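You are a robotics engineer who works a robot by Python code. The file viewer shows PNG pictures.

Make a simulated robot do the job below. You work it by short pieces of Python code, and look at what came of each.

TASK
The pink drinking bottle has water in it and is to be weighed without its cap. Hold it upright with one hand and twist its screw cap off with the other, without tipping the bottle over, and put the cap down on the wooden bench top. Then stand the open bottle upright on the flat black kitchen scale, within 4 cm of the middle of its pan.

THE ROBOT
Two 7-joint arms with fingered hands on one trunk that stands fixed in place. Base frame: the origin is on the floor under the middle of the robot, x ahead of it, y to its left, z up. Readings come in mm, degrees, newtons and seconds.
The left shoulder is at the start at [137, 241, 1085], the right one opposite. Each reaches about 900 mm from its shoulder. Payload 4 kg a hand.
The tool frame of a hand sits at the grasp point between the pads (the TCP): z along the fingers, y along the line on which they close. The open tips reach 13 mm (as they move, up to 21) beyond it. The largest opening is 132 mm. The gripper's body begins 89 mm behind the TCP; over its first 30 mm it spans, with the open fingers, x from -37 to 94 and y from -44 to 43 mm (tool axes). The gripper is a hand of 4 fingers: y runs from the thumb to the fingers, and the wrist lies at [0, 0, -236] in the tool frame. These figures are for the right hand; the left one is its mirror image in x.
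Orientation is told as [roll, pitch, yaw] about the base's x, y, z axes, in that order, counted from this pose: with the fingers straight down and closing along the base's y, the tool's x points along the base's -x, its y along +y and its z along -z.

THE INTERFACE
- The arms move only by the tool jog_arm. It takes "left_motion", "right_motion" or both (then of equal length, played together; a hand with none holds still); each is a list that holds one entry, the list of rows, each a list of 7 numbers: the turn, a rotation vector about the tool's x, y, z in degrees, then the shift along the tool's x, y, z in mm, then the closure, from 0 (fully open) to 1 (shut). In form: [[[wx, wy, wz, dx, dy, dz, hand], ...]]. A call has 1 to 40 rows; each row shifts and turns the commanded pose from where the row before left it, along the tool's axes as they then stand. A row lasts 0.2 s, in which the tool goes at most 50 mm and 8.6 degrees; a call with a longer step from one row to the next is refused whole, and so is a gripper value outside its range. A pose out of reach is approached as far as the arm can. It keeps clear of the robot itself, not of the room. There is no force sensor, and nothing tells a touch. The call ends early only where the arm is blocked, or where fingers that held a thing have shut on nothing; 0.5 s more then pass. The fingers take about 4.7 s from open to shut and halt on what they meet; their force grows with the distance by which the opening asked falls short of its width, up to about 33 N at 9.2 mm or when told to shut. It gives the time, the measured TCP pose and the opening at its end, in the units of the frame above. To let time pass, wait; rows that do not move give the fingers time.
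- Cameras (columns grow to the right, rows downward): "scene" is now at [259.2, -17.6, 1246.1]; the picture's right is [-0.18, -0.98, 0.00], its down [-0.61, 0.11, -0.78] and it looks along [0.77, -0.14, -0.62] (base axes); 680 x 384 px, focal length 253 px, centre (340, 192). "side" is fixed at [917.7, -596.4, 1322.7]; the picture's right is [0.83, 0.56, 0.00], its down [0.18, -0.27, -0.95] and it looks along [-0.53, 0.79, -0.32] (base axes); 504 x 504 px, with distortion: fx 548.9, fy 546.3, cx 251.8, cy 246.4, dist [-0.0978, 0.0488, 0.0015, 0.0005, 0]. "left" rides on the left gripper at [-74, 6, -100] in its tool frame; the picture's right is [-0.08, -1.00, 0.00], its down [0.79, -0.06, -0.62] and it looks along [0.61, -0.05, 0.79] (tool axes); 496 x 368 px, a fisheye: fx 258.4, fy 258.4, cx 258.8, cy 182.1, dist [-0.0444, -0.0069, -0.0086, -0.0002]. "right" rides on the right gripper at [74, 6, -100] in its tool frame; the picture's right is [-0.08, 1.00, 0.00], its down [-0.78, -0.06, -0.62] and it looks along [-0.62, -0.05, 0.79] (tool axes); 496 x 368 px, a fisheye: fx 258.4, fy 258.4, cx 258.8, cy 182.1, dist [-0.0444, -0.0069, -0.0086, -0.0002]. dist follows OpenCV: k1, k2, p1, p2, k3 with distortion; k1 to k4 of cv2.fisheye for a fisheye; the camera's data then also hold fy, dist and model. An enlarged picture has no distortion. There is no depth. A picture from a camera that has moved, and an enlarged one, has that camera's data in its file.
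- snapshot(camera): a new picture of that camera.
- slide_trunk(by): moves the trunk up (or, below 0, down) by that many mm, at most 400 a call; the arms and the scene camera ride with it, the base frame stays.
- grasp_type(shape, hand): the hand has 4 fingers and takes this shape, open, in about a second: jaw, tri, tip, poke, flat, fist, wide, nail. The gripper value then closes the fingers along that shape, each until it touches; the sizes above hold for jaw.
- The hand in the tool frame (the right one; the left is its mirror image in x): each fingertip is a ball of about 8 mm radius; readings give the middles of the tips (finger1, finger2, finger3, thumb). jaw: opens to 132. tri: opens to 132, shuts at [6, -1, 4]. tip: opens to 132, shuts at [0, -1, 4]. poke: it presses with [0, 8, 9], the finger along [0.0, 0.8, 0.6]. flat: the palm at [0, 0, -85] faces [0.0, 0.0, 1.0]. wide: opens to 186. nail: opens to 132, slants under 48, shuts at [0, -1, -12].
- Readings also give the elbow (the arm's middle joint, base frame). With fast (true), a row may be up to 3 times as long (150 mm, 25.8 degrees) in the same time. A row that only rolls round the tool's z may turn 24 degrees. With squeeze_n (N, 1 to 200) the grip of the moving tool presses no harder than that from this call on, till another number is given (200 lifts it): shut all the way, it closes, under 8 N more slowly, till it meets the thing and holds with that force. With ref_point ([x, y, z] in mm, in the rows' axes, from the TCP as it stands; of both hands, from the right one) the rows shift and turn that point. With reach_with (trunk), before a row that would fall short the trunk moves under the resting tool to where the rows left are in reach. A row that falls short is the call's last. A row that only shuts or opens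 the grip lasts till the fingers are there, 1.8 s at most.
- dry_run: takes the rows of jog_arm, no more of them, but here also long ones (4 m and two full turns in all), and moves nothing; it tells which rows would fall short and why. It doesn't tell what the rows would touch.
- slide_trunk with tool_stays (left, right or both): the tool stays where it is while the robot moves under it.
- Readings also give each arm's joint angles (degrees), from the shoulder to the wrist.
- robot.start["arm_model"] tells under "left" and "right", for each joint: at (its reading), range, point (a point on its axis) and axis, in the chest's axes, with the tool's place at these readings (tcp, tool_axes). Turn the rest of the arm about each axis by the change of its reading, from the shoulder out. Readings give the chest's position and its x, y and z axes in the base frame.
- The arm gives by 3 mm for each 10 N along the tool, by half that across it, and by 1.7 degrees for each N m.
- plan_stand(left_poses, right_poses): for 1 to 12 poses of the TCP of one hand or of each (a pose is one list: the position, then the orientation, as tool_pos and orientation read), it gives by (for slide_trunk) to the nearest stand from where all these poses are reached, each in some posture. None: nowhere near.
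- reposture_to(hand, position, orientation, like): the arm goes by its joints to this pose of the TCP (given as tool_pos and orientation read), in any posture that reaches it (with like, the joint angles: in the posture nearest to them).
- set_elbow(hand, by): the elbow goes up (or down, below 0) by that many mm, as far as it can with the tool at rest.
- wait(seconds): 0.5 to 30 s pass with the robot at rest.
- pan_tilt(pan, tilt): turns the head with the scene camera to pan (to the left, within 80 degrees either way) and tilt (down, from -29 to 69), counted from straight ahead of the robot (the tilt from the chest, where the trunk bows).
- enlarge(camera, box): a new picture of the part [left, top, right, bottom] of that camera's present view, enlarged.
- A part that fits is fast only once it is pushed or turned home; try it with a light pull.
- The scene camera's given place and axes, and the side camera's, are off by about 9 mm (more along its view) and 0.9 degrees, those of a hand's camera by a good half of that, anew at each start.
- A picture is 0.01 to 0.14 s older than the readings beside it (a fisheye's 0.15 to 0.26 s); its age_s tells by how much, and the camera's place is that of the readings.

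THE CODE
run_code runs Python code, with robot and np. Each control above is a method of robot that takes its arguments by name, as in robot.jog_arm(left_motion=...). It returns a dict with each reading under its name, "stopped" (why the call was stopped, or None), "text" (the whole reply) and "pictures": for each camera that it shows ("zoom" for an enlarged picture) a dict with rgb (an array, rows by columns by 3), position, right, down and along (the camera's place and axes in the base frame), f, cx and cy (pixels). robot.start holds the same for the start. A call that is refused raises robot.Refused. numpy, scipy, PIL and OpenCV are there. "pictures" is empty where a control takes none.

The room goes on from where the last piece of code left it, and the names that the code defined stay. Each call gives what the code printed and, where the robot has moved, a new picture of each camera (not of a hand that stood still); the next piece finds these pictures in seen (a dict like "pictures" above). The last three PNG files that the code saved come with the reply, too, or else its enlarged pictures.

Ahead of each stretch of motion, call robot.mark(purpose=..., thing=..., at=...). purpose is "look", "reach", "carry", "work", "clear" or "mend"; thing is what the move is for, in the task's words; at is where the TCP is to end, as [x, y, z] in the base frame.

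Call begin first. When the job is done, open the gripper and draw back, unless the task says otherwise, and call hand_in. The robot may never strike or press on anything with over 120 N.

Request:
begin()

```text
The code runs in /workdir/runs/start0.
t: 0.0
left_tool_pos: [456.2, 213.0, 1230.4]
left_orientation: [0.0, 0.0, 0.2]
left_gripper_width: 131.8
left_shape: jaw
left_fingertips: [[-23.9, 73.8, 4.3], [0.9, 73.7, 5.4], [22.6, 73.6, 4.8], [-0.7, -75.9, 4.1]]
left_joint angles: [169.6, 40.2, 76.3, 93.0, 137.5, 112.8, -32.8]
left_elbow: [284.2, 442.9, 1324.3]
right_tool_pos: [412.1, -204.1, 1234.3]
right_orientation: [0.1, 0.1, 0.0]
right_gripper_width: 131.7
right_shape: jaw
right_fingertips: [[23.7, 74.1, 4.5], [0.2, 73.6, 4.2], [-23.0, 74.0, 4.2], [-0.2, -74.9, 4.6]]
right_joint angles: [169.6, 42.5, 82.8, 99.3, -38.9, -114.0, -24.6]
right_elbow: [280.3, -451.1, 1318.2]
trunk travel left (down, up): [-103.0, 249.0]
chest position: [117.6, -1.1, 1092.6]
chest axes: [[0.9403, 0.0004, -0.3403], [-0.0004, 1.0, 0.0], [0.3403, 0.0001, 0.9403]]
head pan, tilt: [-10.6, 38.4]
at 0 s; pictures: scene, right, left, side
```

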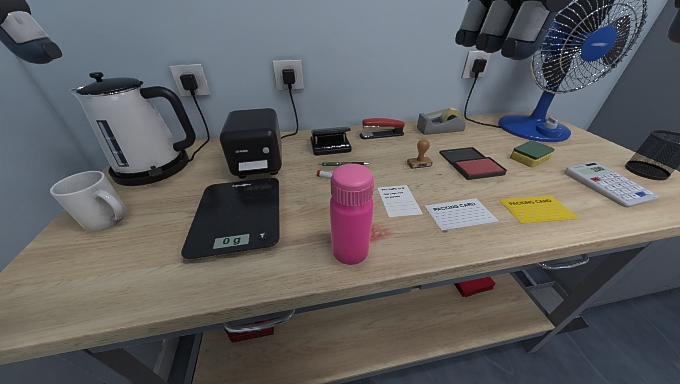

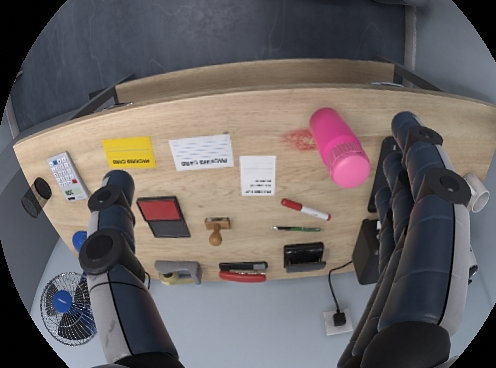

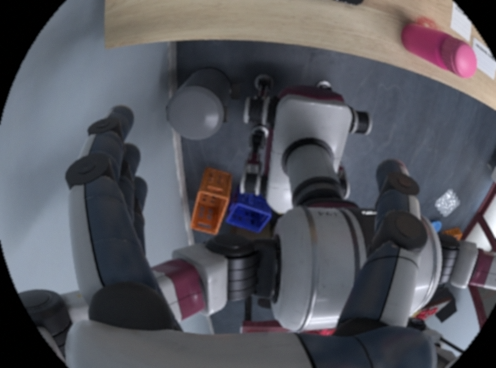

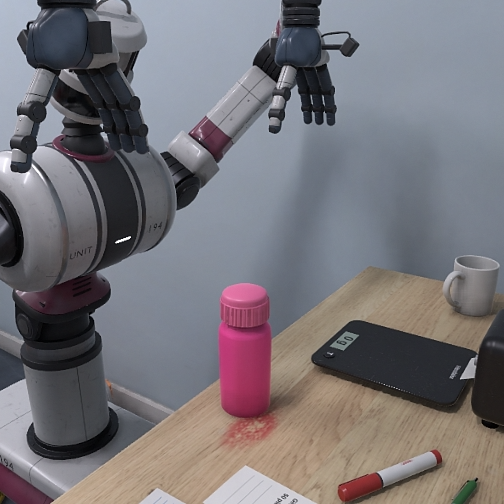

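```python
import json
s=robot.start
print(s.keys())
for k,v in s['pictures'].items():
    print(k,{a:(b if a!='rgb' else b.shape) for a,b in v.items()})
print(s['arm_model'])
z1=robot.enlarge(camera='scene',box=[305,155,401,275])
z2=robot.enlarge(camera='side',box=[170,270,320,430])
z3=robot.enlarge(camera='right',box=[280,95,390,200])
for z in (z1,z2,z3):
    print({a:(b if a!='rgb' else b.shape) for a,b in z['pictures']['zoom'].items()})
```

```text
dict_keys(['stopped', 'text', 't', 'left_tool_pos', 'left_orientation', 'left_gripper_width', 'left_shape', 'left_fingertips', 'left_joint angles', 'left_elbow', 'right_tool_pos', 'right_orientation', 'right_gripper_width', 'right_shape', 'right_fingertips', 'right_joint angles', 'right_elbow', 'trunk travel left (down, up)', 'chest position', 'chest axes', 'head pan, tilt', 'pictures', 'arm_model'])
scene {'position': array([ 259.2,  -17.6, 1246.1]), 'right': array([-0.1839, -0.983 ,  0.    ]), 'down': array([-0.6108,  0.1142, -0.7835]), 'along': array([ 0.7701, -0.1441, -0.6214]), 'f': 253.0, 'cx': 340.0, 'cy': 192.0, 'age_s': 0.03, 'rgb': (384, 680, 3)}
right {'position': array([ 338.7, -198.6, 1333.9]), 'right': array([ 7.940e-02,  9.969e-01, -7.000e-04]), 'down': array([ 0.7839, -0.0619,  0.6177]), 'along': array([ 0.6158, -0.0496, -0.7864]), 'f': 258.4, 'cx': 258.8, 'cy': 182.1, 'fy': 258.4, 'dist': array([-0.0444, -0.0069, -0.0086, -0.0002]), 'model': 'fisheye', 'age_s': 0.199, 'rgb': (368, 496, 3)}
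left {'position': array([ 530.9,  220.8, 1330.1]), 'right': array([ 7.890e-02, -9.969e-01, -7.000e-04]), 'down': array([-0.7848, -0.0625,  0.6165]), 'along': array([-0.6147, -0.048 , -0.7873]), 'f': 258.4, 'cx': 258.8, 'cy': 182.1, 'fy': 258.4, 'dist': array([-0.0444, -0.0069, -0.0086, -0.0002]), 'model': 'fisheye', 'age_s': 0.223, 'rgb': (368, 496, 3)}
side {'position': array([ 917.7, -596.4, 1322.7]), 'right': array([0.8304, 0.5572, 0.    ]), 'down': array([ 0.1787, -0.2663, -0.9472]), 'along': array([-0.5278,  0.7865, -0.3207]), 'f': 548.9, 'cx': 251.8, 'cy': 246.4, 'fy': 546.3, 'dist': array([-0.0978,  0.0488,  0.0015,  0.0005,  0.    ]), 'model': 'radial', 'age_s': 0.046, 'rgb': (504, 504, 3)}
{'left': {'at': [169.56, 40.22, 76.33, 93.02, 137.52, 112.75, -32.8], 'range': [[-66.0, 170.0], [-23.0, 147.0], [-147.0, 147.0], [2.0, 144.0], [-164.0, 164.0], [-115.0, 115.0], [-172.0, 172.0]], 'point': [[20.0, 170.2, 0.0], [20.0, 241.2, 0.0], [34.3, 307.7, 77.3], [78.0, 440.2, 275.2], [117.1, 380.1, 353.0], [190.0, 213.2, 468.0], [208.7, 213.2, 416.3]], 'axis': [[0.0, -1.0, 0.0], [-0.9834, 0.0, 0.1813], [-0.1384, -0.6458, -0.7509], [0.9279, 0.1805, -0.3262], [-0.3384, 0.7749, -0.5339], [0.79, 0.5422, 0.2862], [-0.3406, -0.0001, 0.9402]], 'slides': [False, False, False, False, False, False, False], 'tcp': [270.5, 213.2, 245.8], 'tool_axes': [[-0.9402, -0.0007, -0.3406], [-0.0006, 1.0, -0.0002], [0.3406, 0.0001, -0.9402]]}, 'right': {'at': [169.6, 42.55, 82.85, 99.26, -38.93, -114.02, -24.59], 'range': [[-66.0, 170.0], [-23.0, 147.0], [-147.0, 147.0], [2.0, 144.0], [-164.0, 164.0], [-115.0, 115.0], [-172.0, 172.0]], 'point': [[20.0, -170.2, 0.0], [20.0, -241.2, 0.0], [33.7, -310.8, 74.6], [73.1, -451.0, 268.1], [100.5, -383.6, 344.9], [147.7, -204.7, 455.3], [166.4, -204.7, 403.6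]], 'axis': [[0.0, -1.0, 0.0], [0.9836, 0.0, -0.1806], [0.133, -0.6762, 0.7246], [-0.9607, 0.0917, 0.262], [0.219, 0.8303, 0.5125], [0.8545, -0.4168, 0.3101], [0.3411, 0.0, -0.94]], 'slides': [False, False, False, False, False, False, False], 'tcp': [228.3, -204.7, 233.1], 'tool_axes': [[-0.94, 0.0007, -0.3411], [0.0007, 1.0, 0.0003], [0.3411, 0.0, -0.94]]}}
{'position': array([ 259.2,  -17.6, 1246.1]), 'right': array([-0.1839, -0.983 ,  0.    ]), 'down': array([-0.6108,  0.1142, -0.7835]), 'along': array([ 0.7701, -0.1441, -0.6214]), 'f': 809.7, 'cx': 298.4, 'cy': 118.4, 'age_s': 0.03, 'rgb': (384, 680, 3)}
{'position': array([ 917.7, -596.4, 1322.7]), 'right': array([0.8304, 0.5572, 0.    ]), 'down': array([ 0.1787, -0.2663, -0.9472]), 'along': array([-0.5278,  0.7865, -0.3207]), 'f': 1699.4, 'cx': 273.4, 'cy': -73.5, 'age_s': 0.046, 'rgb': (504, 504, 3)}
{'position': array([ 338.7, -198.6, 1333.9]), 'right': array([ 7.940e-02,  9.969e-01, -7.000e-04]), 'down': array([ 0.7839, -0.0619,  0.6177]), 'along': array([ 0.6158, -0.0496, -0.7864]), 'f': 965.7, 'cx': -79.9, 'cy': 401.6, 'age_s': 0.199, 'rgb': (496, 496, 3)}
at 0 s; pictures: 002_zoom.png, 003_zoom.png, 004_zoom.png
```

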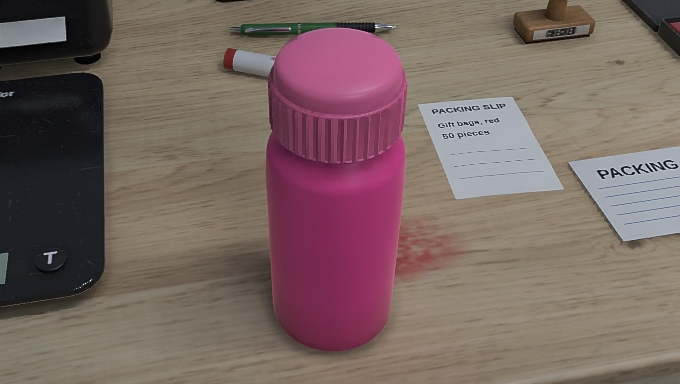

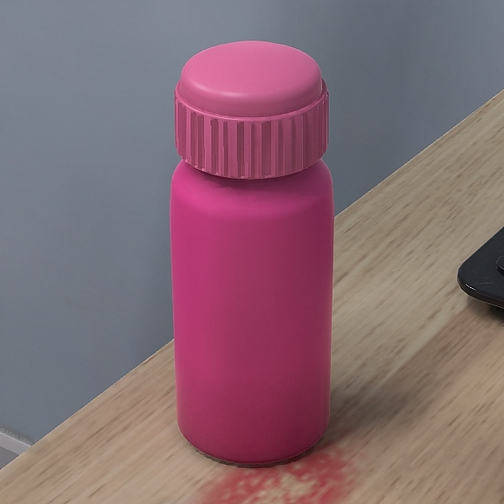

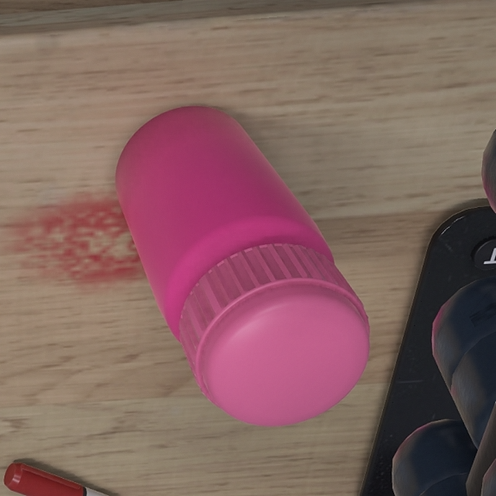

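```python
import cv2
from PIL import Image, ImageDraw
from scipy.spatial.transform import Rotation as Rot
from scipy.optimize import least_squares
np.set_printoptions(precision=2,suppress=True,linewidth=160)
def camR(c): return np.array([c['right'],c['down'],c['along']],float)
def K(c): return np.array([[c['f'],0,c['cx']],[0,c.get('fy',c['f']),c['cy']],[0,0,1.]])
def ray(c,uv):
    uv=np.array(uv,float).reshape(1,1,2)
    if c.get('model')=='fisheye': p=cv2.fisheye.undistortPoints(uv,K(c),np.array(c['dist'],float)).ravel()
    elif c.get('model')=='radial': p=cv2.undistortPoints(uv,K(c),np.array(c['dist'],float)).ravel()
    else: p=np.array([(uv[0,0,0]-c['cx'])/c['f'],(uv[0,0,1]-c['cy'])/c['f']])
    d=camR(c).T@np.array([p[0],p[1],1.]); return np.array(c['position'],float),d/np.linalg.norm(d)
def proj(c,P):
    P=np.atleast_2d(np.array(P,float)); q=(P-c['position'])@camR(c).T
    if c.get('model')=='fisheye':
        r=np.hypot(q[:,0],q[:,1]); th=np.arctan2(r,q[:,2]); k=c['dist']
        td=th*(1+k[0]*th**2+k[1]*th**4+k[2]*th**6+k[3]*th**8)
        return np.c_[c['f']*td*q[:,0]/r+c['cx'],c['fy']*td*q[:,1]/r+c['cy']]
    if c.get('model')=='radial':
        return cv2.projectPoints(q.reshape(-1,1,3),np.zeros(3),np.zeros(3),K(c),np.array(c['dist'],float))[0].reshape(-1,2)
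    return np.c_[c['f']*q[:,0]/q[:,2]+c['cx'],c['f']*q[:,1]/q[:,2]+c['cy']]
def tri(*obs):
    A=np.zeros((3,3));b=np.zeros(3);rs=[ray(c,uv) for c,uv in obs]
    for o,d in rs:
        M=np.eye(3)-np.outer(d,d);A+=M;b+=M@o
    P=np.linalg.solve(A,b)
    return P,[round(float(np.linalg.norm(np.cross(P-o,d))),1) for o,d in rs]
def onz(c,uv,z):
    o,d=ray(c,uv);return o+d*(z-o[2])/d[2]
Zs=z1['pictures']['zoom'];Zd=z2['pictures']['zoom'];Zr=z3['pictures']['zoom']
print('cap top',tri((Zs,(338,60)),(Zd,(251,66)),(Zr,(287,367))))
print('T',tri((Zs,(51,259)),(Zr,(495,256))))
print('base',tri((Zs,(331,307)),(Zd,(253,428)),(Zr,(185,168))))
za=robot.enlarge(camera='scene',box=[170,150,380,268])['pictures']['zoom']
zb=robot.enlarge(camera='side',box=[300,300,504,504])['pictures']['zoom']
zc=robot.enlarge(camera='right',box=[220,110,400,260])['pictures']['zoom']
```

```text
cap top (array([ 555.53,  -83.56, 1046.96]), [9.8, 7.1, 2.7])
T (array([601.28,  68.84, 896.75]), [8.2, 8.2])
base (array([554.57, -83.7 , 876.55]), [10.7, 7.7, 3.1])
at 0 s; pictures: 005_zoom.png, 006_zoom.png, 007_zoom.png
```

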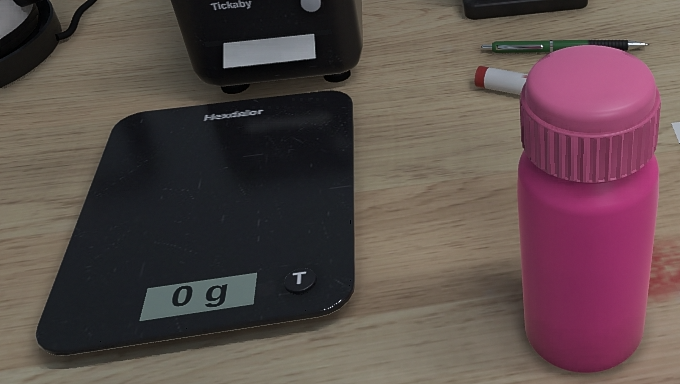

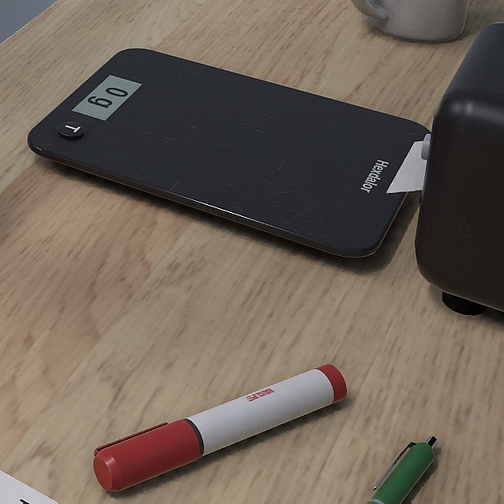

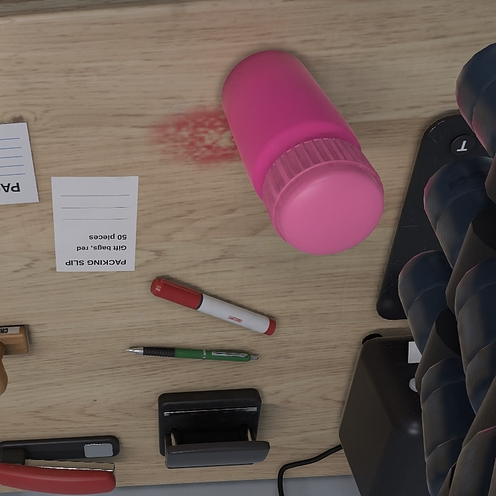

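```python
zl=robot.enlarge(camera='left',box=[385,0,496,100])['pictures']['zoom']
zd2=robot.enlarge(camera='side',box=[130,330,330,504])['pictures']['zoom']
zs2=robot.enlarge(camera='scene',box=[365,160,590,250])['pictures']['zoom']
```

```text
at 0 s; pictures: 008_zoom.png, 009_zoom.png, 010_zoom.png
```

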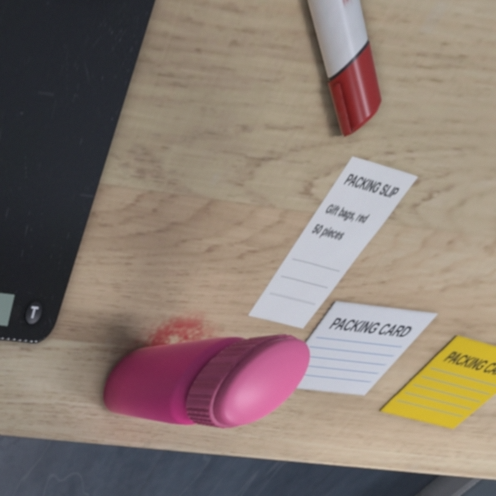

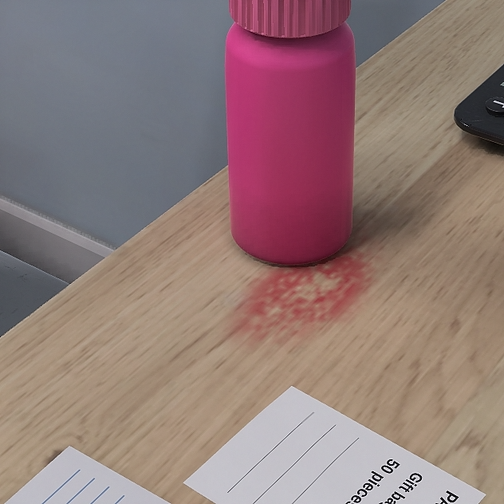

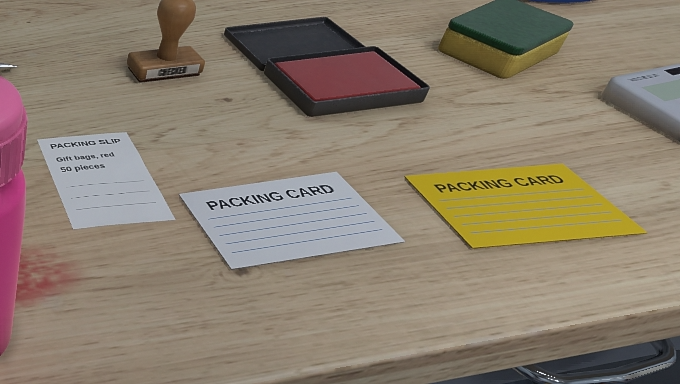

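```python
zh1=robot.enlarge(camera='side',box=[0,20,170,190])['pictures']['zoom']
zh2=robot.enlarge(camera='side',box=[240,15,370,145])['pictures']['zoom']
zr2=robot.enlarge(camera='right',box=[90,100,290,215])['pictures']['zoom']
```

```text
at 0 s; pictures: 011_zoom.png, 012_zoom.png, 013_zoom.png
```

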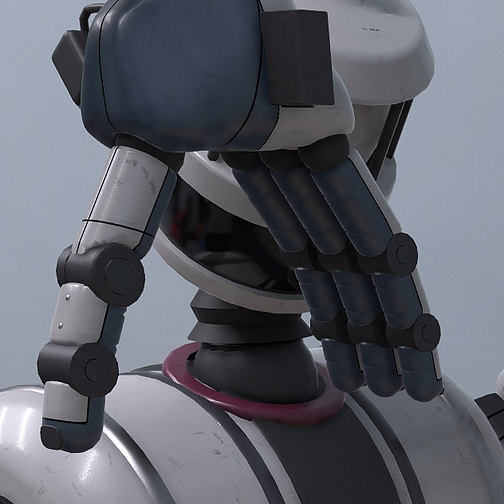

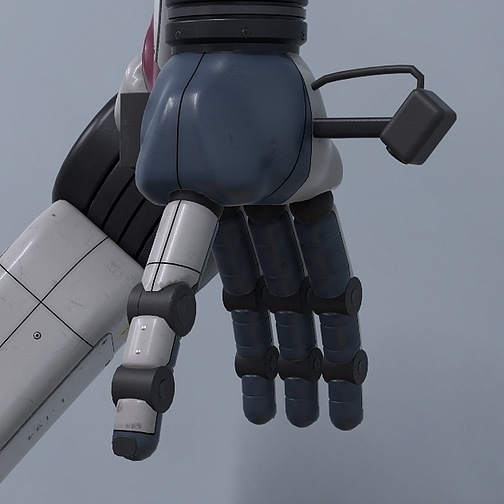

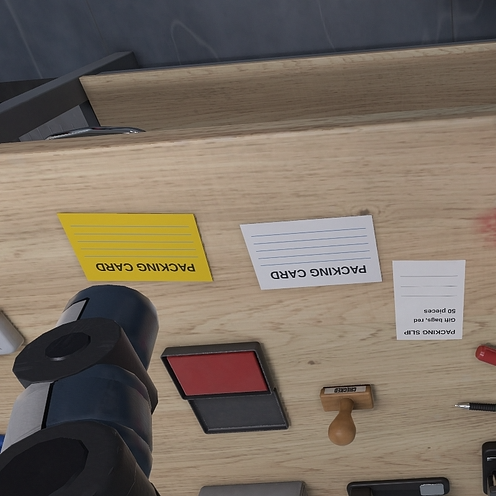

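```python
R0=np.diag([-1.,1,-1])
def RM(o): return Rot.from_euler('xyz',o,degrees=True).as_matrix()@R0
def RPY(R): return Rot.from_matrix(R@R0.T).as_euler('xyz',degrees=True)
def tipsW(r,h): return np.array(r[h+'_tool_pos'])+np.array(r[h+'_fingertips'])@RM(r[h+'_orientation']).T
print(proj(zh1,tipsW(s,'right')),proj(zh2,tipsW(s,'left')))
obs={
'sTL':[('scene',zs2,(38,139)),('left',zl,(352,156)),('right',zc,(135,271))],
'sTR':[('scene',zs2,(127,132)),('left',zl,(418,177)),('right',zc,(56,271))],
'sBR':[('scene',zs2,(175,220)),('left',zl,(303,328)),('right',zc,(52,177)),('side',zd2,(184,484))],
'sBL':[('scene',zs2,(73,229)),('left',zl,(249,315)),('right',zc,(139,176)),('side',zd2,(293,386))],
'wTL':[('scene',zs2,(179,194)),('left',zl,(335,301)),('right',zr2,(381,281))],
'wTR':[('scene',zs2,(336,172)),('left',zl,(437,313)),('right',zr2,(261,289))],
'wBR':[('scene',zs2,(404,241)),('left',zl,(366,394)),('right',zr2,(240,224))],
'wBL':[('scene',zs2,(231,268)),('side',zd2,(69,446)),('right',zr2,(371,215))],
'yTL':[('scene',zs2,(405,176)),('left',zl,(457,336)),('right',zr2,(212,281))],
'yTR':[('scene',zs2,(561,163)),('right',zr2,(89,280))],
'yBR':[('scene',zs2,(646,233)),('left',zl,(452,428)),('right',zr2,(58,212))],
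'yBL':[('scene',zs2,(472,247)),('left',zl,(382,410)),('right',zr2,(193,214))],
'T':[('scene',za,(300,278)),('side',zb,(71,129)),('right',zc,(462,146)),('left',zl,(34,314))],
'dTL':[('scene',za,(149,288)),('side',zb,(142,83))],
'dTR':[('scene',za,(257,272)),('side',zb,(106,121))],
'dBR':[('scene',za,(254,303)),('side',zb,(72,112))],
'dBL':[('scene',za,(139,321)),('side',zb,(110,75))],
'pen':[('scene',za,(481,47)),('side',zb,(434,438)),('right',zc,(259,357))],
'pent':[('scene',za,(648,44)),('right',zc,(126,349))],
}
tr=tipsW(s,'right');tl=tipsW(s,'left')
print(tr,tl)
known=[('side',zh1,(346,376),tr[0]),('side',zh1,(382,380),tr[1]),('side',zh1,(424,384),tr[2]),('side',zh1,(78,430),tr[3]),
('side',zh2,(345,412),tl[0]),('side',zh2,(302,410),tl[1]),('side',zh2,(259,408),tl[2]),('side',zh2,(138,442),tl[3])]
cams=['scene','side','left','right'];names=list(obs)
def corr(c,x):
    c=dict(c);R=camR(c)
    c['position']=np.array(c['position'])+R.T@x[3:]
    R2=(R.T@Rot.from_rotvec(np.radians(x[:3])).as_matrix()).T
    c['right'],c['down'],c['along']=R2;return c
P0=np.array([tri(*[(c,uv) for _,c,uv in obs[n]])[0] for n in names])
def res(x):
    cx={n:x[6*i:6*i+6] for i,n in enumerate(cams)};zt=x[24];P=x[25:].reshape(-1,3);r=[]
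    for n,p in zip(names,P):
        for cn,c,uv in obs[n]: r+=list((proj(corr(c,cx[cn]),p)[0]-uv)/1.0)
        if n[0] in 'swy': r.append((p[2]-zt)/0.5)
    for cn,c,uv,p in known: r+=list((proj(corr(c,cx[cn]),p)[0]-uv)/5.0)
    for n in cams:
        k=1 if n in('scene','side') else .55
        r+=list(cx[n][:3]/(0.55*k))+list(cx[n][3:]/(np.array([5,5,8])*k))
    return np.array(r)
so=least_squares(res,np.r_[np.zeros(24),876,P0.ravel()])
CX={n:so.x[6*i:6*i+6] for i,n in enumerate(cams)};ZT=so.x[24]
print(CX,ZT,so.cost,np.sqrt(np.diag(np.linalg.inv(so.jac.T@so.jac)))[:28])
for n,p in zip(names,so.x[25:].reshape(-1,3)):print(n,p)
```

```text
[[323.78 364.64]
 [360.67 368.36]
 [400.13 372.63]
 [ 47.22 419.04]] [[324.11 410.85]
 [276.78 410.32]
 [236.5  406.54]
 [112.77 437.44]]
[[ 388.39 -129.99 1229.97]
 [ 411.89 -130.49 1230.23]
 [ 435.09 -130.09 1230.19]
 [ 412.29 -278.99 1229.57]] [[ 479.84  286.88 1226.1 ]
 [ 455.04  286.7  1225.  ]
 [ 433.34  286.52 1225.6 ]
 [ 457.16  137.1  1226.3 ]]
{'scene': array([ 0.75,  0.03,  0.54, -7.79, -1.68, -3.98]), 'side': array([-0.27, -0.5 ,  0.02, -2.7 , -5.3 , -5.77]), 'left': array([ 0.13,  0.27,  0.33,  1.92,  1.98, -2.19]), 'right': array([ 0.35,  0.41, -0.1 ,  0.26, -1.97,  5.86])} 883.0524348982684 23.73678457005338 [0.23 0.24 0.14 2.24 2.37 2.06 0.19 0.22 0.22 3.15 2.84 3.43 0.23 0.18 0.18 2.34 2.01 2.84 0.21 0.21 0.17 1.89 2.14 1.77 2.25 2.48 1.94 2.29]
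sTL [ 725.84 -189.33  882.99]
sTR [ 720.57 -263.67  882.98]
sBR [ 616.41 -255.71  882.45]
sBL [ 621.37 -181.97  882.74]
wTL [ 639.65 -270.09  883.04]
wTR [ 640.05 -397.34  883.06]
wBR [ 564.7  -397.61  883.09]
wBL [ 562.87 -269.15  883.96]
yTL [ 625.15 -444.69  883.19]
yTR [ 616.02 -571.79  883.03]
yBR [ 538.71 -563.93  883.03]
yBL [ 550.69 -438.46  883.09]
T [600.09  71.62 902.45]
dTL [611.33 156.25 900.84]
dTR [612.45  97.27 899.98]
dBR [588.54  96.65 899.74]
dBL [587.48 157.   900.19]
pen [853.58 -62.08 887.46]
pent [ 831.03 -202.02  886.75]
at 0 s; pictures: none, as the robot has not moved
```

```python
cZs,cZd,cZr,czl=corr(Zs,CX['scene']),corr(Zd,CX['side']),corr(Zr,CX['right']),corr(zl,CX['left'])
cza,czb,czc=corr(za,CX['scene']),corr(zb,CX['side']),corr(zc,CX['right'])
def tang(c,uv,xy):
    o,d=ray(c,uv);d=d[:2]/np.linalg.norm(d[:2]);v=xy-o[:2];return abs(d[0]*v[1]-d[1]*v[0])
body=[(cZs,(267,200)),(cZs,(271,280)),(cZs,(402,200)),(cZs,(394,280)),(cZd,(171,220)),(cZd,(176,400)),(cZd,(334,220)),(cZd,(330,400)),(cZr,(130,240)),(cZr,(160,303)),(cZr,(260,150)),(cZr,(311,220))]
cap=[(cZs,(268,95)),(cZs,(407,90)),(cZd,(175,120)),(cZd,(328,120))]
so2=least_squares(lambda x:[tang(c,uv,x[:2])-x[2] for c,uv in body]+[tang(c,uv,x[:2])-x[3] for c,uv in cap],[555,-84,33,30])
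print(so2.x,so2.fun)
BX=so2.x[:2]
def zat(c,uv,r,near=True):
    o,d=ray(c,uv);a=d[:2]@d[:2];v=o[:2]-BX;b=2*v@d[:2];cc=v@v-r*r
    t=(-b+(-1 if near else 1)*np.sqrt(b*b-4*a*cc))/(2*a);return (o+t*d)[2]
rb,rc=so2.x[2:]
print('rib bottom',zat(cZd,(251,179),rc),zat(cZs,(337,163),rc))
print('rib top',zat(cZd,(251,120),rc),zat(cZs,(337,118),rc))
print('top',tri((cZs,(338,58)),(cZd,(251,66)),(cZr,(287,367))))
print('bottom',zat(cZd,(253,467),rb-3),zat(cZs,(331,351),rb-3))
print('shoulder',zat(cZd,(252,222),rb),zat(cZs,(335,205),rb))
def overlay(c,polys,fn,sc=2):
    im=Image.fromarray(c['rgb']).resize((c['rgb'].shape[1]*sc,c['rgb'].shape[0]*sc),Image.BICUBIC);d=ImageDraw.Draw(im)
    for P in polys:
        uv=(proj(c,P)+0.5)*sc
        if len(uv)==1: d.ellipse([uv[0,0]-3,uv[0,1]-3,uv[0,0]+3,uv[0,1]+3],outline=(0,255,0))
        else: d.line([tuple(p) for p in uv],fill=(0,255,0),width=1)
    im.save(fn)
def circ(xy,z,r):
    a=np.linspace(0,2*np.pi,60);return np.c_[xy[0]+r*np.cos(a),xy[1]+r*np.sin(a),np.full(60,z)]
for uv in [(113,125),(38,335),(60,355),(325,316),(355,280),(352,105),(330,91),(140,111)]: print(uv,onz(cza,uv,900))
for uv in [(28,135),(118,52),(145,48),(420,125),(375,248),(335,252),(42,153)]: print(uv,onz(czb,uv,900))
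csc=corr(s['pictures']['scene'],CX['scene'])
print('edge',[onz(csc,uv,ZT) for uv in [(0,345),(340,289),(660,231),(0,272),(55,220)]])
print('mug',onz(csc,(100,218),ZT),'kettle',onz(csc,(150,170),ZT),'printer',onz(csc,(254,177),ZT))
```

```text
[551.23 -82.55  33.94  31.51] [ 0.09 -0.26  0.28  0.17 -0.04 -0.21  0.49 -0.51  1.22 -1.44 -0.28  0.49  0.04  0.17 -0.29  0.07]
rib bottom 1016.5948867136926 1016.78641811377
rib top 1042.2786120716378 1041.752847013067
top (array([ 550.62,  -82.35, 1051.05]), [0.5, 0.5, 0.8])
bottom 880.9117711082042 881.8652307010755
shoulder 998.7997010509781 993.6866373164507
(113, 125) [780.21 211.48 900.  ]
(38, 335) [588.34 208.53 900.  ]
(60, 355) [572.03 193.31 900.  ]
(325, 316) [571.47  57.84 900.  ]
(355, 280) [594.98  41.63 900.  ]
(352, 105) [771.08  43.06 900.  ]
(330, 91) [793.02  59.38 900.  ]
(140, 111) [794.49 195.84 900.  ]
(28, 135) [578.71  53.08 900.  ]
(118, 52) [576.98 192.56 900.  ]
(145, 48) [590.6  209.45 900.  ]
(420, 125) [783.37 206.36 900.  ]
(375, 248) [795.16  53.49 900.  ]
(335, 252) [777.98  37.44 900.  ]
(42, 153) [596.38  38.73 900.  ]
edge [array([486.47, 413.88, 883.05]), array([478.5 , -49.46, 883.05]), array([ 478.69, -686.3 ,  883.05]), array([621.99, 512.3 , 883.05]), array([750.21, 507.41, 883.05])]
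mug [738.24 417.23 883.05] kettle [923.11 387.15 883.05] printer [831.92 108.26 883.05]
at 0 s; pictures: none, as the robot has not moved
```

```python
from scipy.spatial.transform import Slerp
from scipy.interpolate import CubicSpline, PchipInterpolator
def rows_from(Ps,Rs,gs):
    out=[]
    for i in range(1,len(Ps)):
        w=Rot.from_matrix(Rs[i-1].T@Rs[i]).as_rotvec(degrees=True);d=Rs[i-1].T@(Ps[i]-Ps[i-1])
        out.append([float(v) for v in np.r_[w,d,gs[i] if np.ndim(gs) else gs]])
    return out
def ease(n,a=0.25):
    t=(np.arange(n)+.5)/n;v=np.minimum(1,np.minimum(t,1-t)/a);return np.r_[0,np.cumsum(v)/v.sum()]
def bez(pts,u):
    pts=[np.array(p,float) for p in pts]
    from math import comb
    n=len(pts)-1;return sum(comb(n,i)*((1-u)**(n-i)*u**i)[:,None]*p for i,p in enumerate(pts))
def slerp(Ra,Rb,u): return Slerp([0,1],Rot.from_matrix([Ra,Rb]))(np.clip(u,0,1)).as_matrix()
def pose(r,h): return np.array(r[h+'_tool_pos'],float),RM(r[h+'_orientation'])
def lim(rows): a=np.array(rows);return np.linalg.norm(a[:,:3],axis=1).max().round(1),np.linalg.norm(a[:,3:6],axis=1).max().round(1)
for a in (-40,-55,-70):
    print(a,robot.plan_stand(left_poses=[[551,-82.5,940,0,-90,a],[690,125,960,0,-90,a+30]],right_poses=[[551,-82.5,1041,0,0,0],[545,-200,907,0,0,0]])['text'])
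pl,Rl=pose(s,'left');pr,Rr=pose(s,'right')
for a in (-40,-55,-70):
    Rg=RM([0,-90,a]);g=np.r_[BX,940];u=ease(24)
    Ps=bez([pl,g-Rg[:,2]*200+[0,0,60],g-Rg[:,2]*100],u);rows=rows_from(Ps,slerp(Rl,Rg,u),0)
    rows+=[[0,0,0,0,0,25,0]]*4
    d=robot.dry_run(left_motion=[rows]);print(a,lim(rows),d)
for yaw in (-90,-120,-150,-180):
    u=ease(30);Ps=bez([pr,np.r_[BX,1200],np.r_[BX,1041]],u);Rs=[RM([0,0,yaw*k]) for k in u]
    rows=rows_from(Ps,Rs,0)+[[0,0,-36,0,0,0,0]]*10
    print(yaw,robot.dry_run(right_motion=[rows])['text'])
```

```text
-40 by: 0.0
-55 by: 0.0
-70 by: 0.0
-40 (np.float64(5.4), np.float64(27.6)) {'stopped': None, 'text': 'left hand would fall short: row 11, 12, 13, 14, 15, 16, 17, 18, 19, 20, 21, 22, 23 (row 11: joint 4 at its end (1 is at the shoulder); short by 22.0 mm and 5.0 degrees; another posture of the arm reaches the last pose; with reach_with the robot looks for a place from which the rows are in reach)\nleft fingertips at the last pose, as now bent (base frame): [[602.0, -30.0, 964.0], [602.0, -30.0, 941.0], [603.0, -30.0, 918.0], [505.0, -144.0, 941.0]]', 'left hand would fall short': 'row 11, 12, 13, 14, 15, 16, 17, 18, 19, 20, 21, 22, 23 (row 11: joint 4 at its end (1 is at the shoulder); short by 22.0 mm and 5.0 degrees; another posture of the arm reaches the last pose; with reach_with the robot looks for a place from which the rows are in reach)', 'left fingertips at the last pose, as now bent (base frame)': [[602.0, -30.0, 964.0], [602.0, -30.0, 941.0], [603.0, -30.0, 918.0], [505.0, -144.0, 941.0]], 'pictures': {}}
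-55 (np.float64(5.7), np.float64(25.8)) {'stopped': None, 'text': 'left hand would fall short: row 11, 12, 13, 14, 15, 16, 17, 18, 19, 20, 21, 22, 23 (row 11: joint 4 at its end (1 is at the shoulder); short by 11.0 mm and 3.0 degrees; another posture of the arm reaches the last pose; with reach_with the robot looks for a place from which the rows are in reach)\nleft fingertips at the last pose, as now bent (base frame): [[614.0, -44.0, 963.0], [614.0, -44.0, 940.0], [614.0, -44.0, 917.0], [490.0, -129.0, 940.0]]', 'left hand would fall short': 'row 11, 12, 13, 14, 15, 16, 17, 18, 19, 20, 21, 22, 23 (row 11: joint 4 at its end (1 is at the shoulder); short by 11.0 mm and 3.0 degrees; another posture of the arm reaches the last pose; with reach_with the robot looks for a place from which the rows are in reach)', 'left fingertips at the last pose, as now bent (base frame)': [[614.0, -44.0, 963.0], [614.0, -44.0, 940.0], [614.0, -44.0, 917.0], [490.0, -129.0, 940.0]], 'pictures': {}}
-70 (np.float64(6.1), np.float64(25.0)) {'stopped': None, 'text': 'left hand would fall short: row 13, 14, 15, 16, 17, 18, 19, 20, 21, 22 (row 13: joint 4 at its end (1 is at the shoulder); short by 17.0 mm and 5.0 degrees; another posture of the arm reaches the last pose; with reach_with the robot looks for a place from which the rows are in reach)\nleft fingertips at the last pose, as now bent (base frame): [[622.0, -62.0, 963.0], [622.0, -62.0, 940.0], [622.0, -62.0, 917.0], [480.0, -112.0, 940.0]]', 'left hand would fall short': 'row 13, 14, 15, 16, 17, 18, 19, 20, 21, 22 (row 13: joint 4 at its end (1 is at the shoulder); short by 17.0 mm and 5.0 degrees; another posture of the arm reaches the last pose; with reach_with the robot looks for a place from which the rows are in reach)', 'left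 fingertips at the last pose, as now bent (base frame)': [[622.0, -62.0, 963.0], [622.0, -62.0, 940.0], [622.0, -62.0, 917.0], [480.0, -112.0, 940.0]], 'pictures': {}}
-90 right hand would fall short: row 38, 39, 40 (row 38: joint 6, 7 at its end (1 is at the shoulder); short by 2.0 mm and 38.0 degrees; another posture of the arm reaches the last pose; with reach_with the robot looks for a place from which the rows are in reach)
right fingertips at the last pose, as now bent (base frame): [[626.0, -60.0, 1035.0], [626.0, -83.0, 1035.0], [626.0, -106.0, 1035.0], [477.0, -83.0, 1036.0]]
-120 right hand would fall short: row 38, 39, 40 (row 38: joint 6, 7 at its end (1 is at the shoulder); short by 2.0 mm and 8.0 degrees; another posture of the arm reaches the last pose; with reach_with the robot looks for a place from which the rows are in reach)
right fingertips at the last pose, as now bent (base frame): [[627.0, -101.0, 1035.0], [616.0, -120.0, 1035.0], [604.0, -140.0, 1035.0], [487.0, -46.0, 1036.0]]
-150 right hand would fall short: row 39, 40 (row 39: joint 6, 7 at its end (1 is at the shoulder); short by 1.0 mm and 14.0 degrees; another posture of the arm reaches the last pose; with reach_with the robot looks for a place from which the rows are in reach)
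right fingertips at the last pose, as now bent (base frame): [[608.0, -136.0, 1035.0], [589.0, -147.0, 1035.0], [569.0, -159.0, 1035.0], [514.0, -18.0, 1036.0]]
-180 right hand would fall short: row 40 (row 40: joint 6, 7 at its end (1 is at the shoulder); short by 1.0 mm and 20.0 degrees; another posture of the arm reaches the last pose; with reach_with the robot looks for a place from which the rows are in reach)
right fingertips at the last pose, as now bent (base frame): [[575.0, -157.0, 1035.0], [552.0, -157.0, 1035.0], [529.0, -157.0, 1035.0], [552.0, -8.0, 1036.0]]
at 0 s; pictures: scene, side
```

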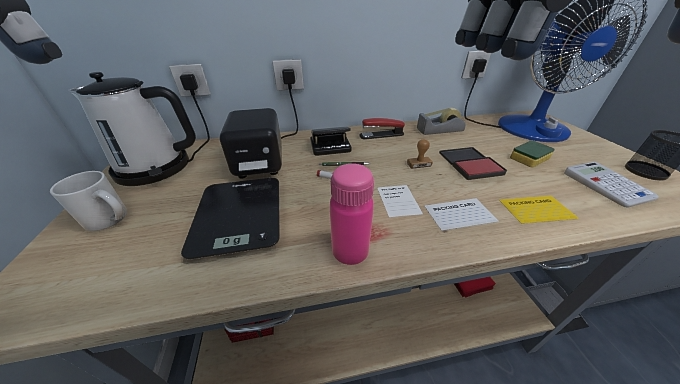

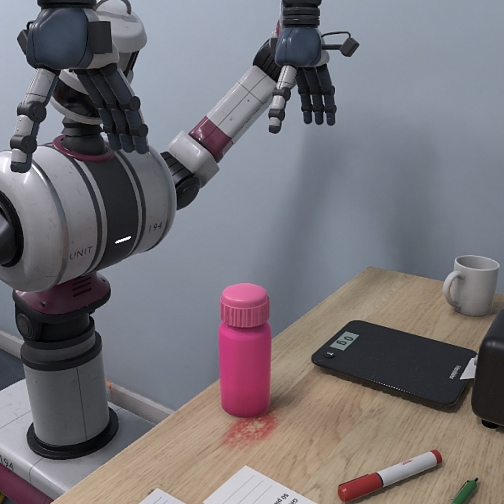

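```python
cl0=corr(s['pictures']['left'],CX['left'])
print('wall',[onz(cl0,uv,0) for uv in [(177,60),(178,140),(188,220)]])
def handpts(h,half=85):
    sg=1 if h=='right' else -1;P=[]
    for z in np.linspace(-89,13,8):
        y=45+(half-45)*min(1,(z+89)/70)
        for x in(-33,0,33):P+=[[x,y,z],[x,y-20,z]]
        for x in(-14,14):P+=[[x,-y,z],[x,-y+20,z]]
    for z in np.linspace(-236,-89,6):
        for x in(-40,40):
            for y in(-44,0,44):P.append([x,y,z])
    for z in(-120,-82):
        for y in(-18,30):P+=[[sg*94,y,z],[sg*60,y,z]]
    return np.array(P,float)
def clear(Ps,Rs,h):
    H=handpts(h);o=[]
    for p,R in zip(Ps,Rs):
        W=p+H@R.T
        db=np.hypot(np.maximum(0,np.linalg.norm(W[:,:2]-BX,axis=1)-34),np.maximum(0,W[:,2]-1053)).min()
        ds=np.linalg.norm(np.maximum(0,np.maximum(np.array([571,40,0])-W,W-np.array([795,210,903]))),axis=1).min()
        o.append([*p,db,ds,W[:,2].min()-ZT,np.linalg.norm(p-236*R[:,2]-[137,241 if h=='left' else -241,1085])])
    return np.array(o)
A=-58;RgL=RM([0,-90,A]);gL=np.r_[BX,942]
N=22;u=ease(N)
preL=gL-RgL[:,2]*85+[0,0,8]
PsL=bez([pl,[530,130,1170],preL-RgL[:,2]*25+[10,0,60],preL],u);RsL=slerp(Rl,RgL,u)
rowsL=rows_from(PsL,RsL,0)
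print(clear(PsL,RsL,'left').round(0));print(lim(rowsL))
print(robot.dry_run(left_motion=[rowsL+[[0,0,0,2,0,22,0]]*4])['text'])
for yaw in (-100,-120,-140,-160,-180,-200):
    u=ease(20);Ps=bez([pr,np.r_[BX,1200],np.r_[BX,1041]],u);Rs=[RM([0,0,yaw*k]) for k in u]
    rows=rows_from(Ps,Rs,0)+[[0,0,-18,0,0,0,0]]*20
    print(yaw,robot.dry_run(right_motion=[rows])['text'].split('\n')[0][:160])
```

```text
wall [array([276.81, 622.32,   0.  ]), array([-217.87,  642.29,    0.  ]), array([-911.82,  644.44,    0.  ])]
[[ 456.  213. 1230.  252.  330.  334.  498.]
 [ 457.  212. 1229.  251.  329.  333.  497.]
 [ 461.  207. 1226.  246.  325.  328.  493.]
 [ 466.  200. 1221.  237.  317.  319.  486.]
 [ 473.  190. 1212.  225.  305.  307.  475.]
 [ 481.  177. 1200.  209.  290.  290.  459.]
 [ 489.  161. 1184.  189.  268.  268.  436.]
 [ 495.  144. 1167.  169.  241.  246.  411.]
 [ 500.  127. 1149.  148.  215.  224.  383.]
 [ 504.  110. 1130.  127.  190.  201.  355.]
 [ 506.   94. 1110.  107.  166.  179.  326.]
 [ 508.   78. 1090.   89.  143.  157.  299.]
 [ 508.   63. 1070.   74.  120.  136.  274.]
 [ 508.   49. 1050.   63.   99.  116.  253.]
 [ 508.   35. 1031.   57.   80.   98.  239.]
 [ 507.   23. 1013.   56.   62.   81.  231.]
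 [ 507.   13.  996.   56.   47.   67.  232.]
 [ 506.    3.  980.   57.   34.   54.  241.]
 [ 506.   -3.  968.   59.   25.   45.  254.]
 [ 506.   -7.  960.   61.   21.   40.  266.]
 [ 506.   -9.  954.   62.   17.   33.  275.]
 [ 506.  -10.  951.   63.   15.   28.  282.]
 [ 506.  -10.  950.   63.   14.   27.  284.]]
(np.float64(6.3), np.float64(25.7))
left hand would fall short: row 13, 14, 15, 16, 17, 18, 19, 20 (row 13: joint 4 at its end (1 is at the shoulder); short by 11.0 mm and 3.0 degrees; another posture of the arm reaches the last pose; with reach_with the robot looks for a place from which the rows are in reach)
left fingertips at the last pose, as now bent (base frame): [[618.0, -50.0, 965.0], [618.0, -50.0, 942.0], [618.0, -50.0, 919.0], [490.0, -129.0, 942.0]]
-100 right hand would fall short: row 35, 36, 37, 38, 39, 40 (row 35: joint 6, 7 at its end (1 is at the shoulder); short by 1.0 mm and 10.0 degrees; another posture
-120 right hand would fall short: row 36, 37, 38, 39, 40 (row 36: joint 6, 7 at its end (1 is at the shoulder); short by 2.0 mm and 8.0 degrees; another posture of t
-140 right hand would fall short: row 37, 38, 39, 40 (row 37: joint 6, 7 at its end (1 is at the shoulder); short by 1.0 mm and 6.0 degrees; another posture of the a
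-160 right hand would fall short: row 38, 39, 40 (row 38: joint 6, 7 at its end (1 is at the shoulder); short by 1.0 mm and 4.0 degrees; another posture of the arm r
-180 right hand would fall short: row 40 (row 40: joint 6, 7 at its end (1 is at the shoulder); short by 3.0 mm and 20.0 degrees; another posture of the arm reaches 
-200 every row is in reach
at 0 s; pictures: scene, side
```

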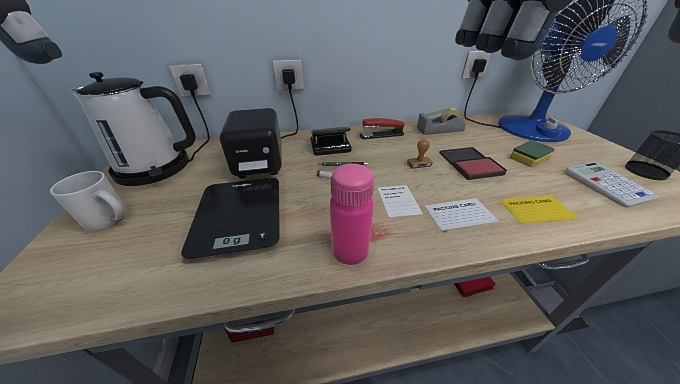

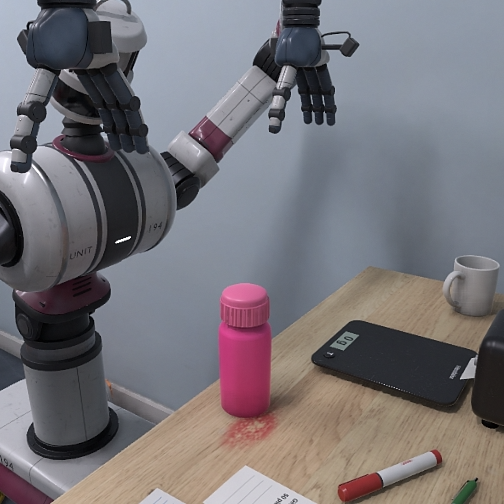

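```python
A=-65;RgL=RM([0,-90,A]);gL=np.r_[BX,943]
N=28;u=ease(N,0.15)
preL=gL-RgL[:,2]*80+[0,0,12]
w0=pl-236*Rl[:,2];w1=preL-236*RgL[:,2]
RsL=slerp(Rl,RgL,u)
W=bez([w0,w0+[0,10,-150],w1+[15,15,190],w1],u);PsL=W+236*RsL[:,:,2]
rowsL=rows_from(PsL,RsL,0)
print(clear(PsL,RsL,'left').round(0));print(lim(rowsL))
YAW0=-170
PsR=bez([pr,[490,-140,1225],np.r_[BX,1190],np.r_[BX,1125]],u);RsR=np.array([RM([0,0,YAW0*k]) for k in u]);RsR[0]=Rr
gR=0.3*u
rowsR=rows_from(PsR,RsR,gR);print(lim(rowsR))
HL,HR=handpts('left'),handpts('right')
from scipy.spatial.distance import cdist
print([round(cdist(a+HL@b.T,c+HR@d.T).min()) for a,b,c,d in zip(PsL,RsL,PsR,RsR)])
print(robot.dry_run(left_motion=[rowsL+[[0,0,0,3,0,21,0]]*4],right_motion=[rowsR+[[0,0,0,0,0,21,0.3]]*4])['text'])
```

```text
[[ 456.  213. 1230.  252.  330.  334.  498.]
 [ 458.  212. 1228.  250.  328.  332.  496.]
 [ 463.  209. 1222.  244.  321.  323.  491.]
 [ 471.  205. 1211.  233.  307.  309.  483.]
 [ 481.  198. 1196.  218.  288.  291.  470.]
 [ 493.  189. 1179.  201.  268.  269.  456.]
 [ 505.  179. 1163.  184.  247.  249.  442.]
 [ 515.  170. 1148.  168.  225.  230.  427.]
 [ 525.  159. 1134.  153.  202.  213.  413.]
 [ 534.  149. 1121.  138.  181.  196.  399.]
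 [ 542.  138. 1108.  124.  162.  180.  386.]
 [ 548.  127. 1096.  110.  146.  166.  373.]
 [ 554.  117. 1085.   97.  133.  153.  360.]
 [ 559.  106. 1074.   84.  120.  140.  348.]
 [ 562.   95. 1064.   72.  109.  129.  337.]
 [ 564.   84. 1054.   61.   98.  118.  327.]
 [ 566.   73. 1044.   51.   89.  108.  318.]
 [ 566.   63. 1035.   43.   80.  100.  310.]
 [ 565.   53. 1027.   38.   71.   91.  303.]
 [ 562.   43. 1018.   34.   64.   84.  298.]
 [ 559.   34. 1009.   34.   56.   76.  294.]
 [ 554.   25. 1001.   34.   50.   70.  293.]
 [ 549.   17.  992.   34.   43.   63.  293.]
 [ 542.    9.  983.   37.   37.   57.  295.]
 [ 535.    2.  974.   43.   31.   51.  299.]
 [ 527.   -4.  966.   49.   27.   46.  303.]
 [ 522.   -7.  960.   55.   23.   38.  308.]
 [ 519.   -9.  956.   58.   20.   34.  311.]
 [ 517.  -10.  955.   59.   19.   32.  312.]]
(np.float64(4.5), np.float64(22.5))
(np.float64(7.1), np.float64(12.3))
[247, 246, 241, 232, 217, 200, 186, 171, 159, 151, 145, 144, 144, 145, 146, 148, 146, 133, 123, 117, 114, 95, 83, 79, 86, 90, 96, 101, 101]
every row is in reach
left fingertips at the last pose, as now bent (base frame): [[622.0, -60.0, 967.0], [622.0, -60.0, 944.0], [622.0, -60.0, 921.0], [485.0, -122.0, 944.0]]
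right fingertips at the last pose, as now bent (base frame): [[588.0, -152.0, 1036.0], [565.0, -156.0, 1036.0], [542.0, -160.0, 1035.0], [539.0, -10.0, 1036.0]]
at 0 s; pictures: scene, side
```

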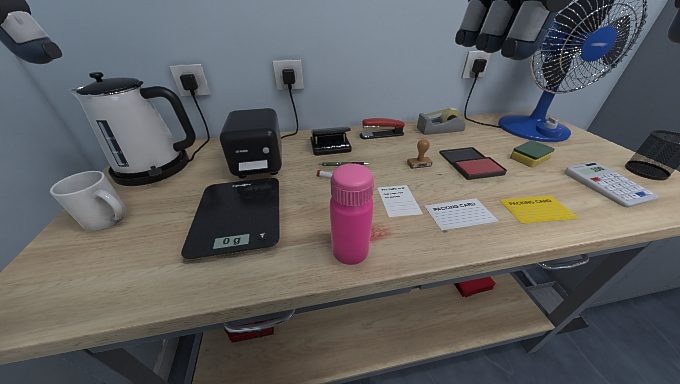

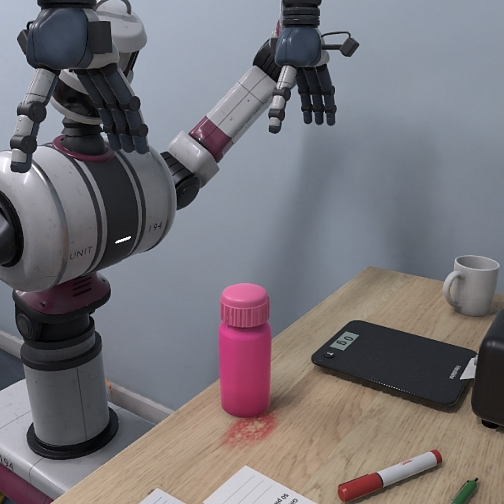

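```python
robot.mark(purpose='reach',thing='pink drinking bottle',at=[float(v) for v in gL])
r=robot.jog_arm(left_motion=[rowsL],right_motion=[rowsR]);print(r['text'])
print(PsL[-1],PsR[-1])
```

```text
t: 6.0
left_tool_pos: [518.0, -9.6, 955.2]
left_orientation: [-22.0, -89.8, -42.9]
left_gripper_width: 131.8
left_shape: jaw
left_fingertips: [[-23.9, 73.8, 4.3], [0.9, 73.7, 5.4], [22.6, 73.6, 4.8], [-0.7, -75.9, 4.1]]
left_joint angles: [71.4, 54.9, 105.6, 134.8, -10.6, 11.5, -16.5]
left_elbow: [315.6, 505.0, 951.0]
right_tool_pos: [552.7, -82.9, 1124.8]
right_orientation: [0.2, 0.1, -170.0]
right_gripper_width: 91.9
right_shape: jaw
right_fingertips: [[22.8, 54.2, 4.7], [-0.5, 53.8, 4.9], [-23.0, 54.6, 4.9], [-0.5, -54.5, 4.3]]
right_joint angles: [161.0, 20.0, 64.5, 86.6, -43.1, -90.7, 135.7]
right_elbow: [354.7, -333.3, 1335.8]
left joints allow a turn about the tool's z of: [260.0, -270.0]
right joints allow a turn about the tool's z of: [40.0, -320.0]
trunk travel left (down, up): [-103.0, 249.0]
chest position: [117.7, -1.2, 1092.3]
chest axes: [[0.94, 0.0, -0.3411], [0.0, 1.0, 0.0001], [0.3411, 0.0, 0.94]]
head pan, tilt: [-10.6, 38.4]
[517.42 -10.04 955.  ] [ 551.23  -82.55 1125.  ]
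at 6 s; pictures: scene, right, left, side
```

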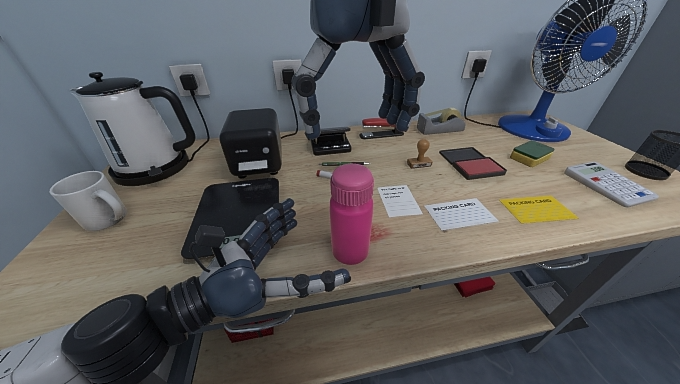

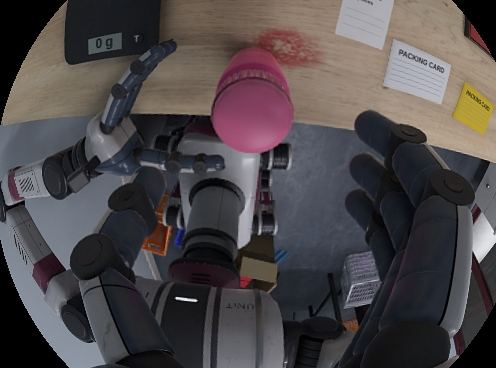

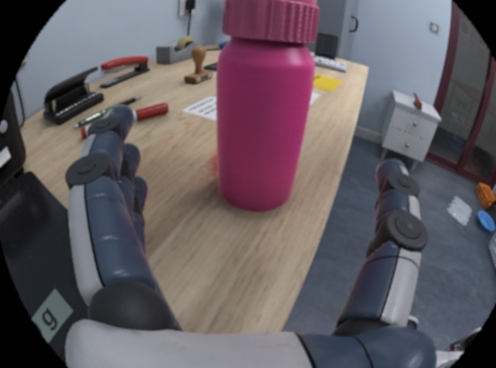

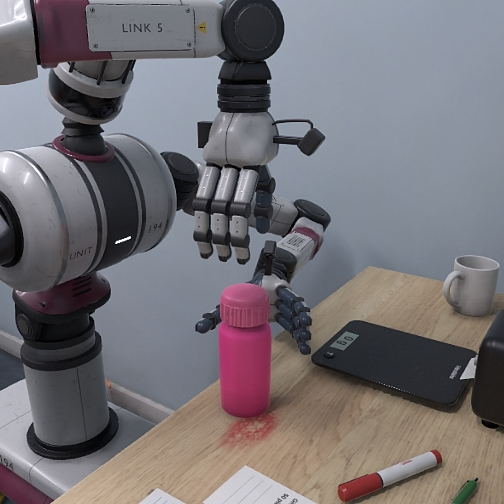

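```python
def bottle_polys(xy,dz=0): return [circ(xy,z+dz,rr) for z,rr in [(884,31),(890,34),(995,34),(1016.7,31.5),(1042,31.5),(1052,24)]]
cl=corr(seen['left'],CX['left']);cr=corr(seen['right'],CX['right'])
overlay(cl,bottle_polys(BX)+[p[None] for p in tipsW(r,'left')],'ol.png')
e=robot.enlarge(camera='right',box=[190,35,320,165])['pictures']['zoom']
overlay(corr(e,CX['right']),bottle_polys(BX),'or.png')
e2=robot.enlarge(camera='side',box=[160,200,340,380])['pictures']['zoom']
overlay(corr(e2,CX['side']),[p[None] for p in np.r_[tipsW(r,'left'),tipsW(r,'right')]],'os.png')
```

```text
at 6 s; pictures: ol.png, or.png, os.png
```

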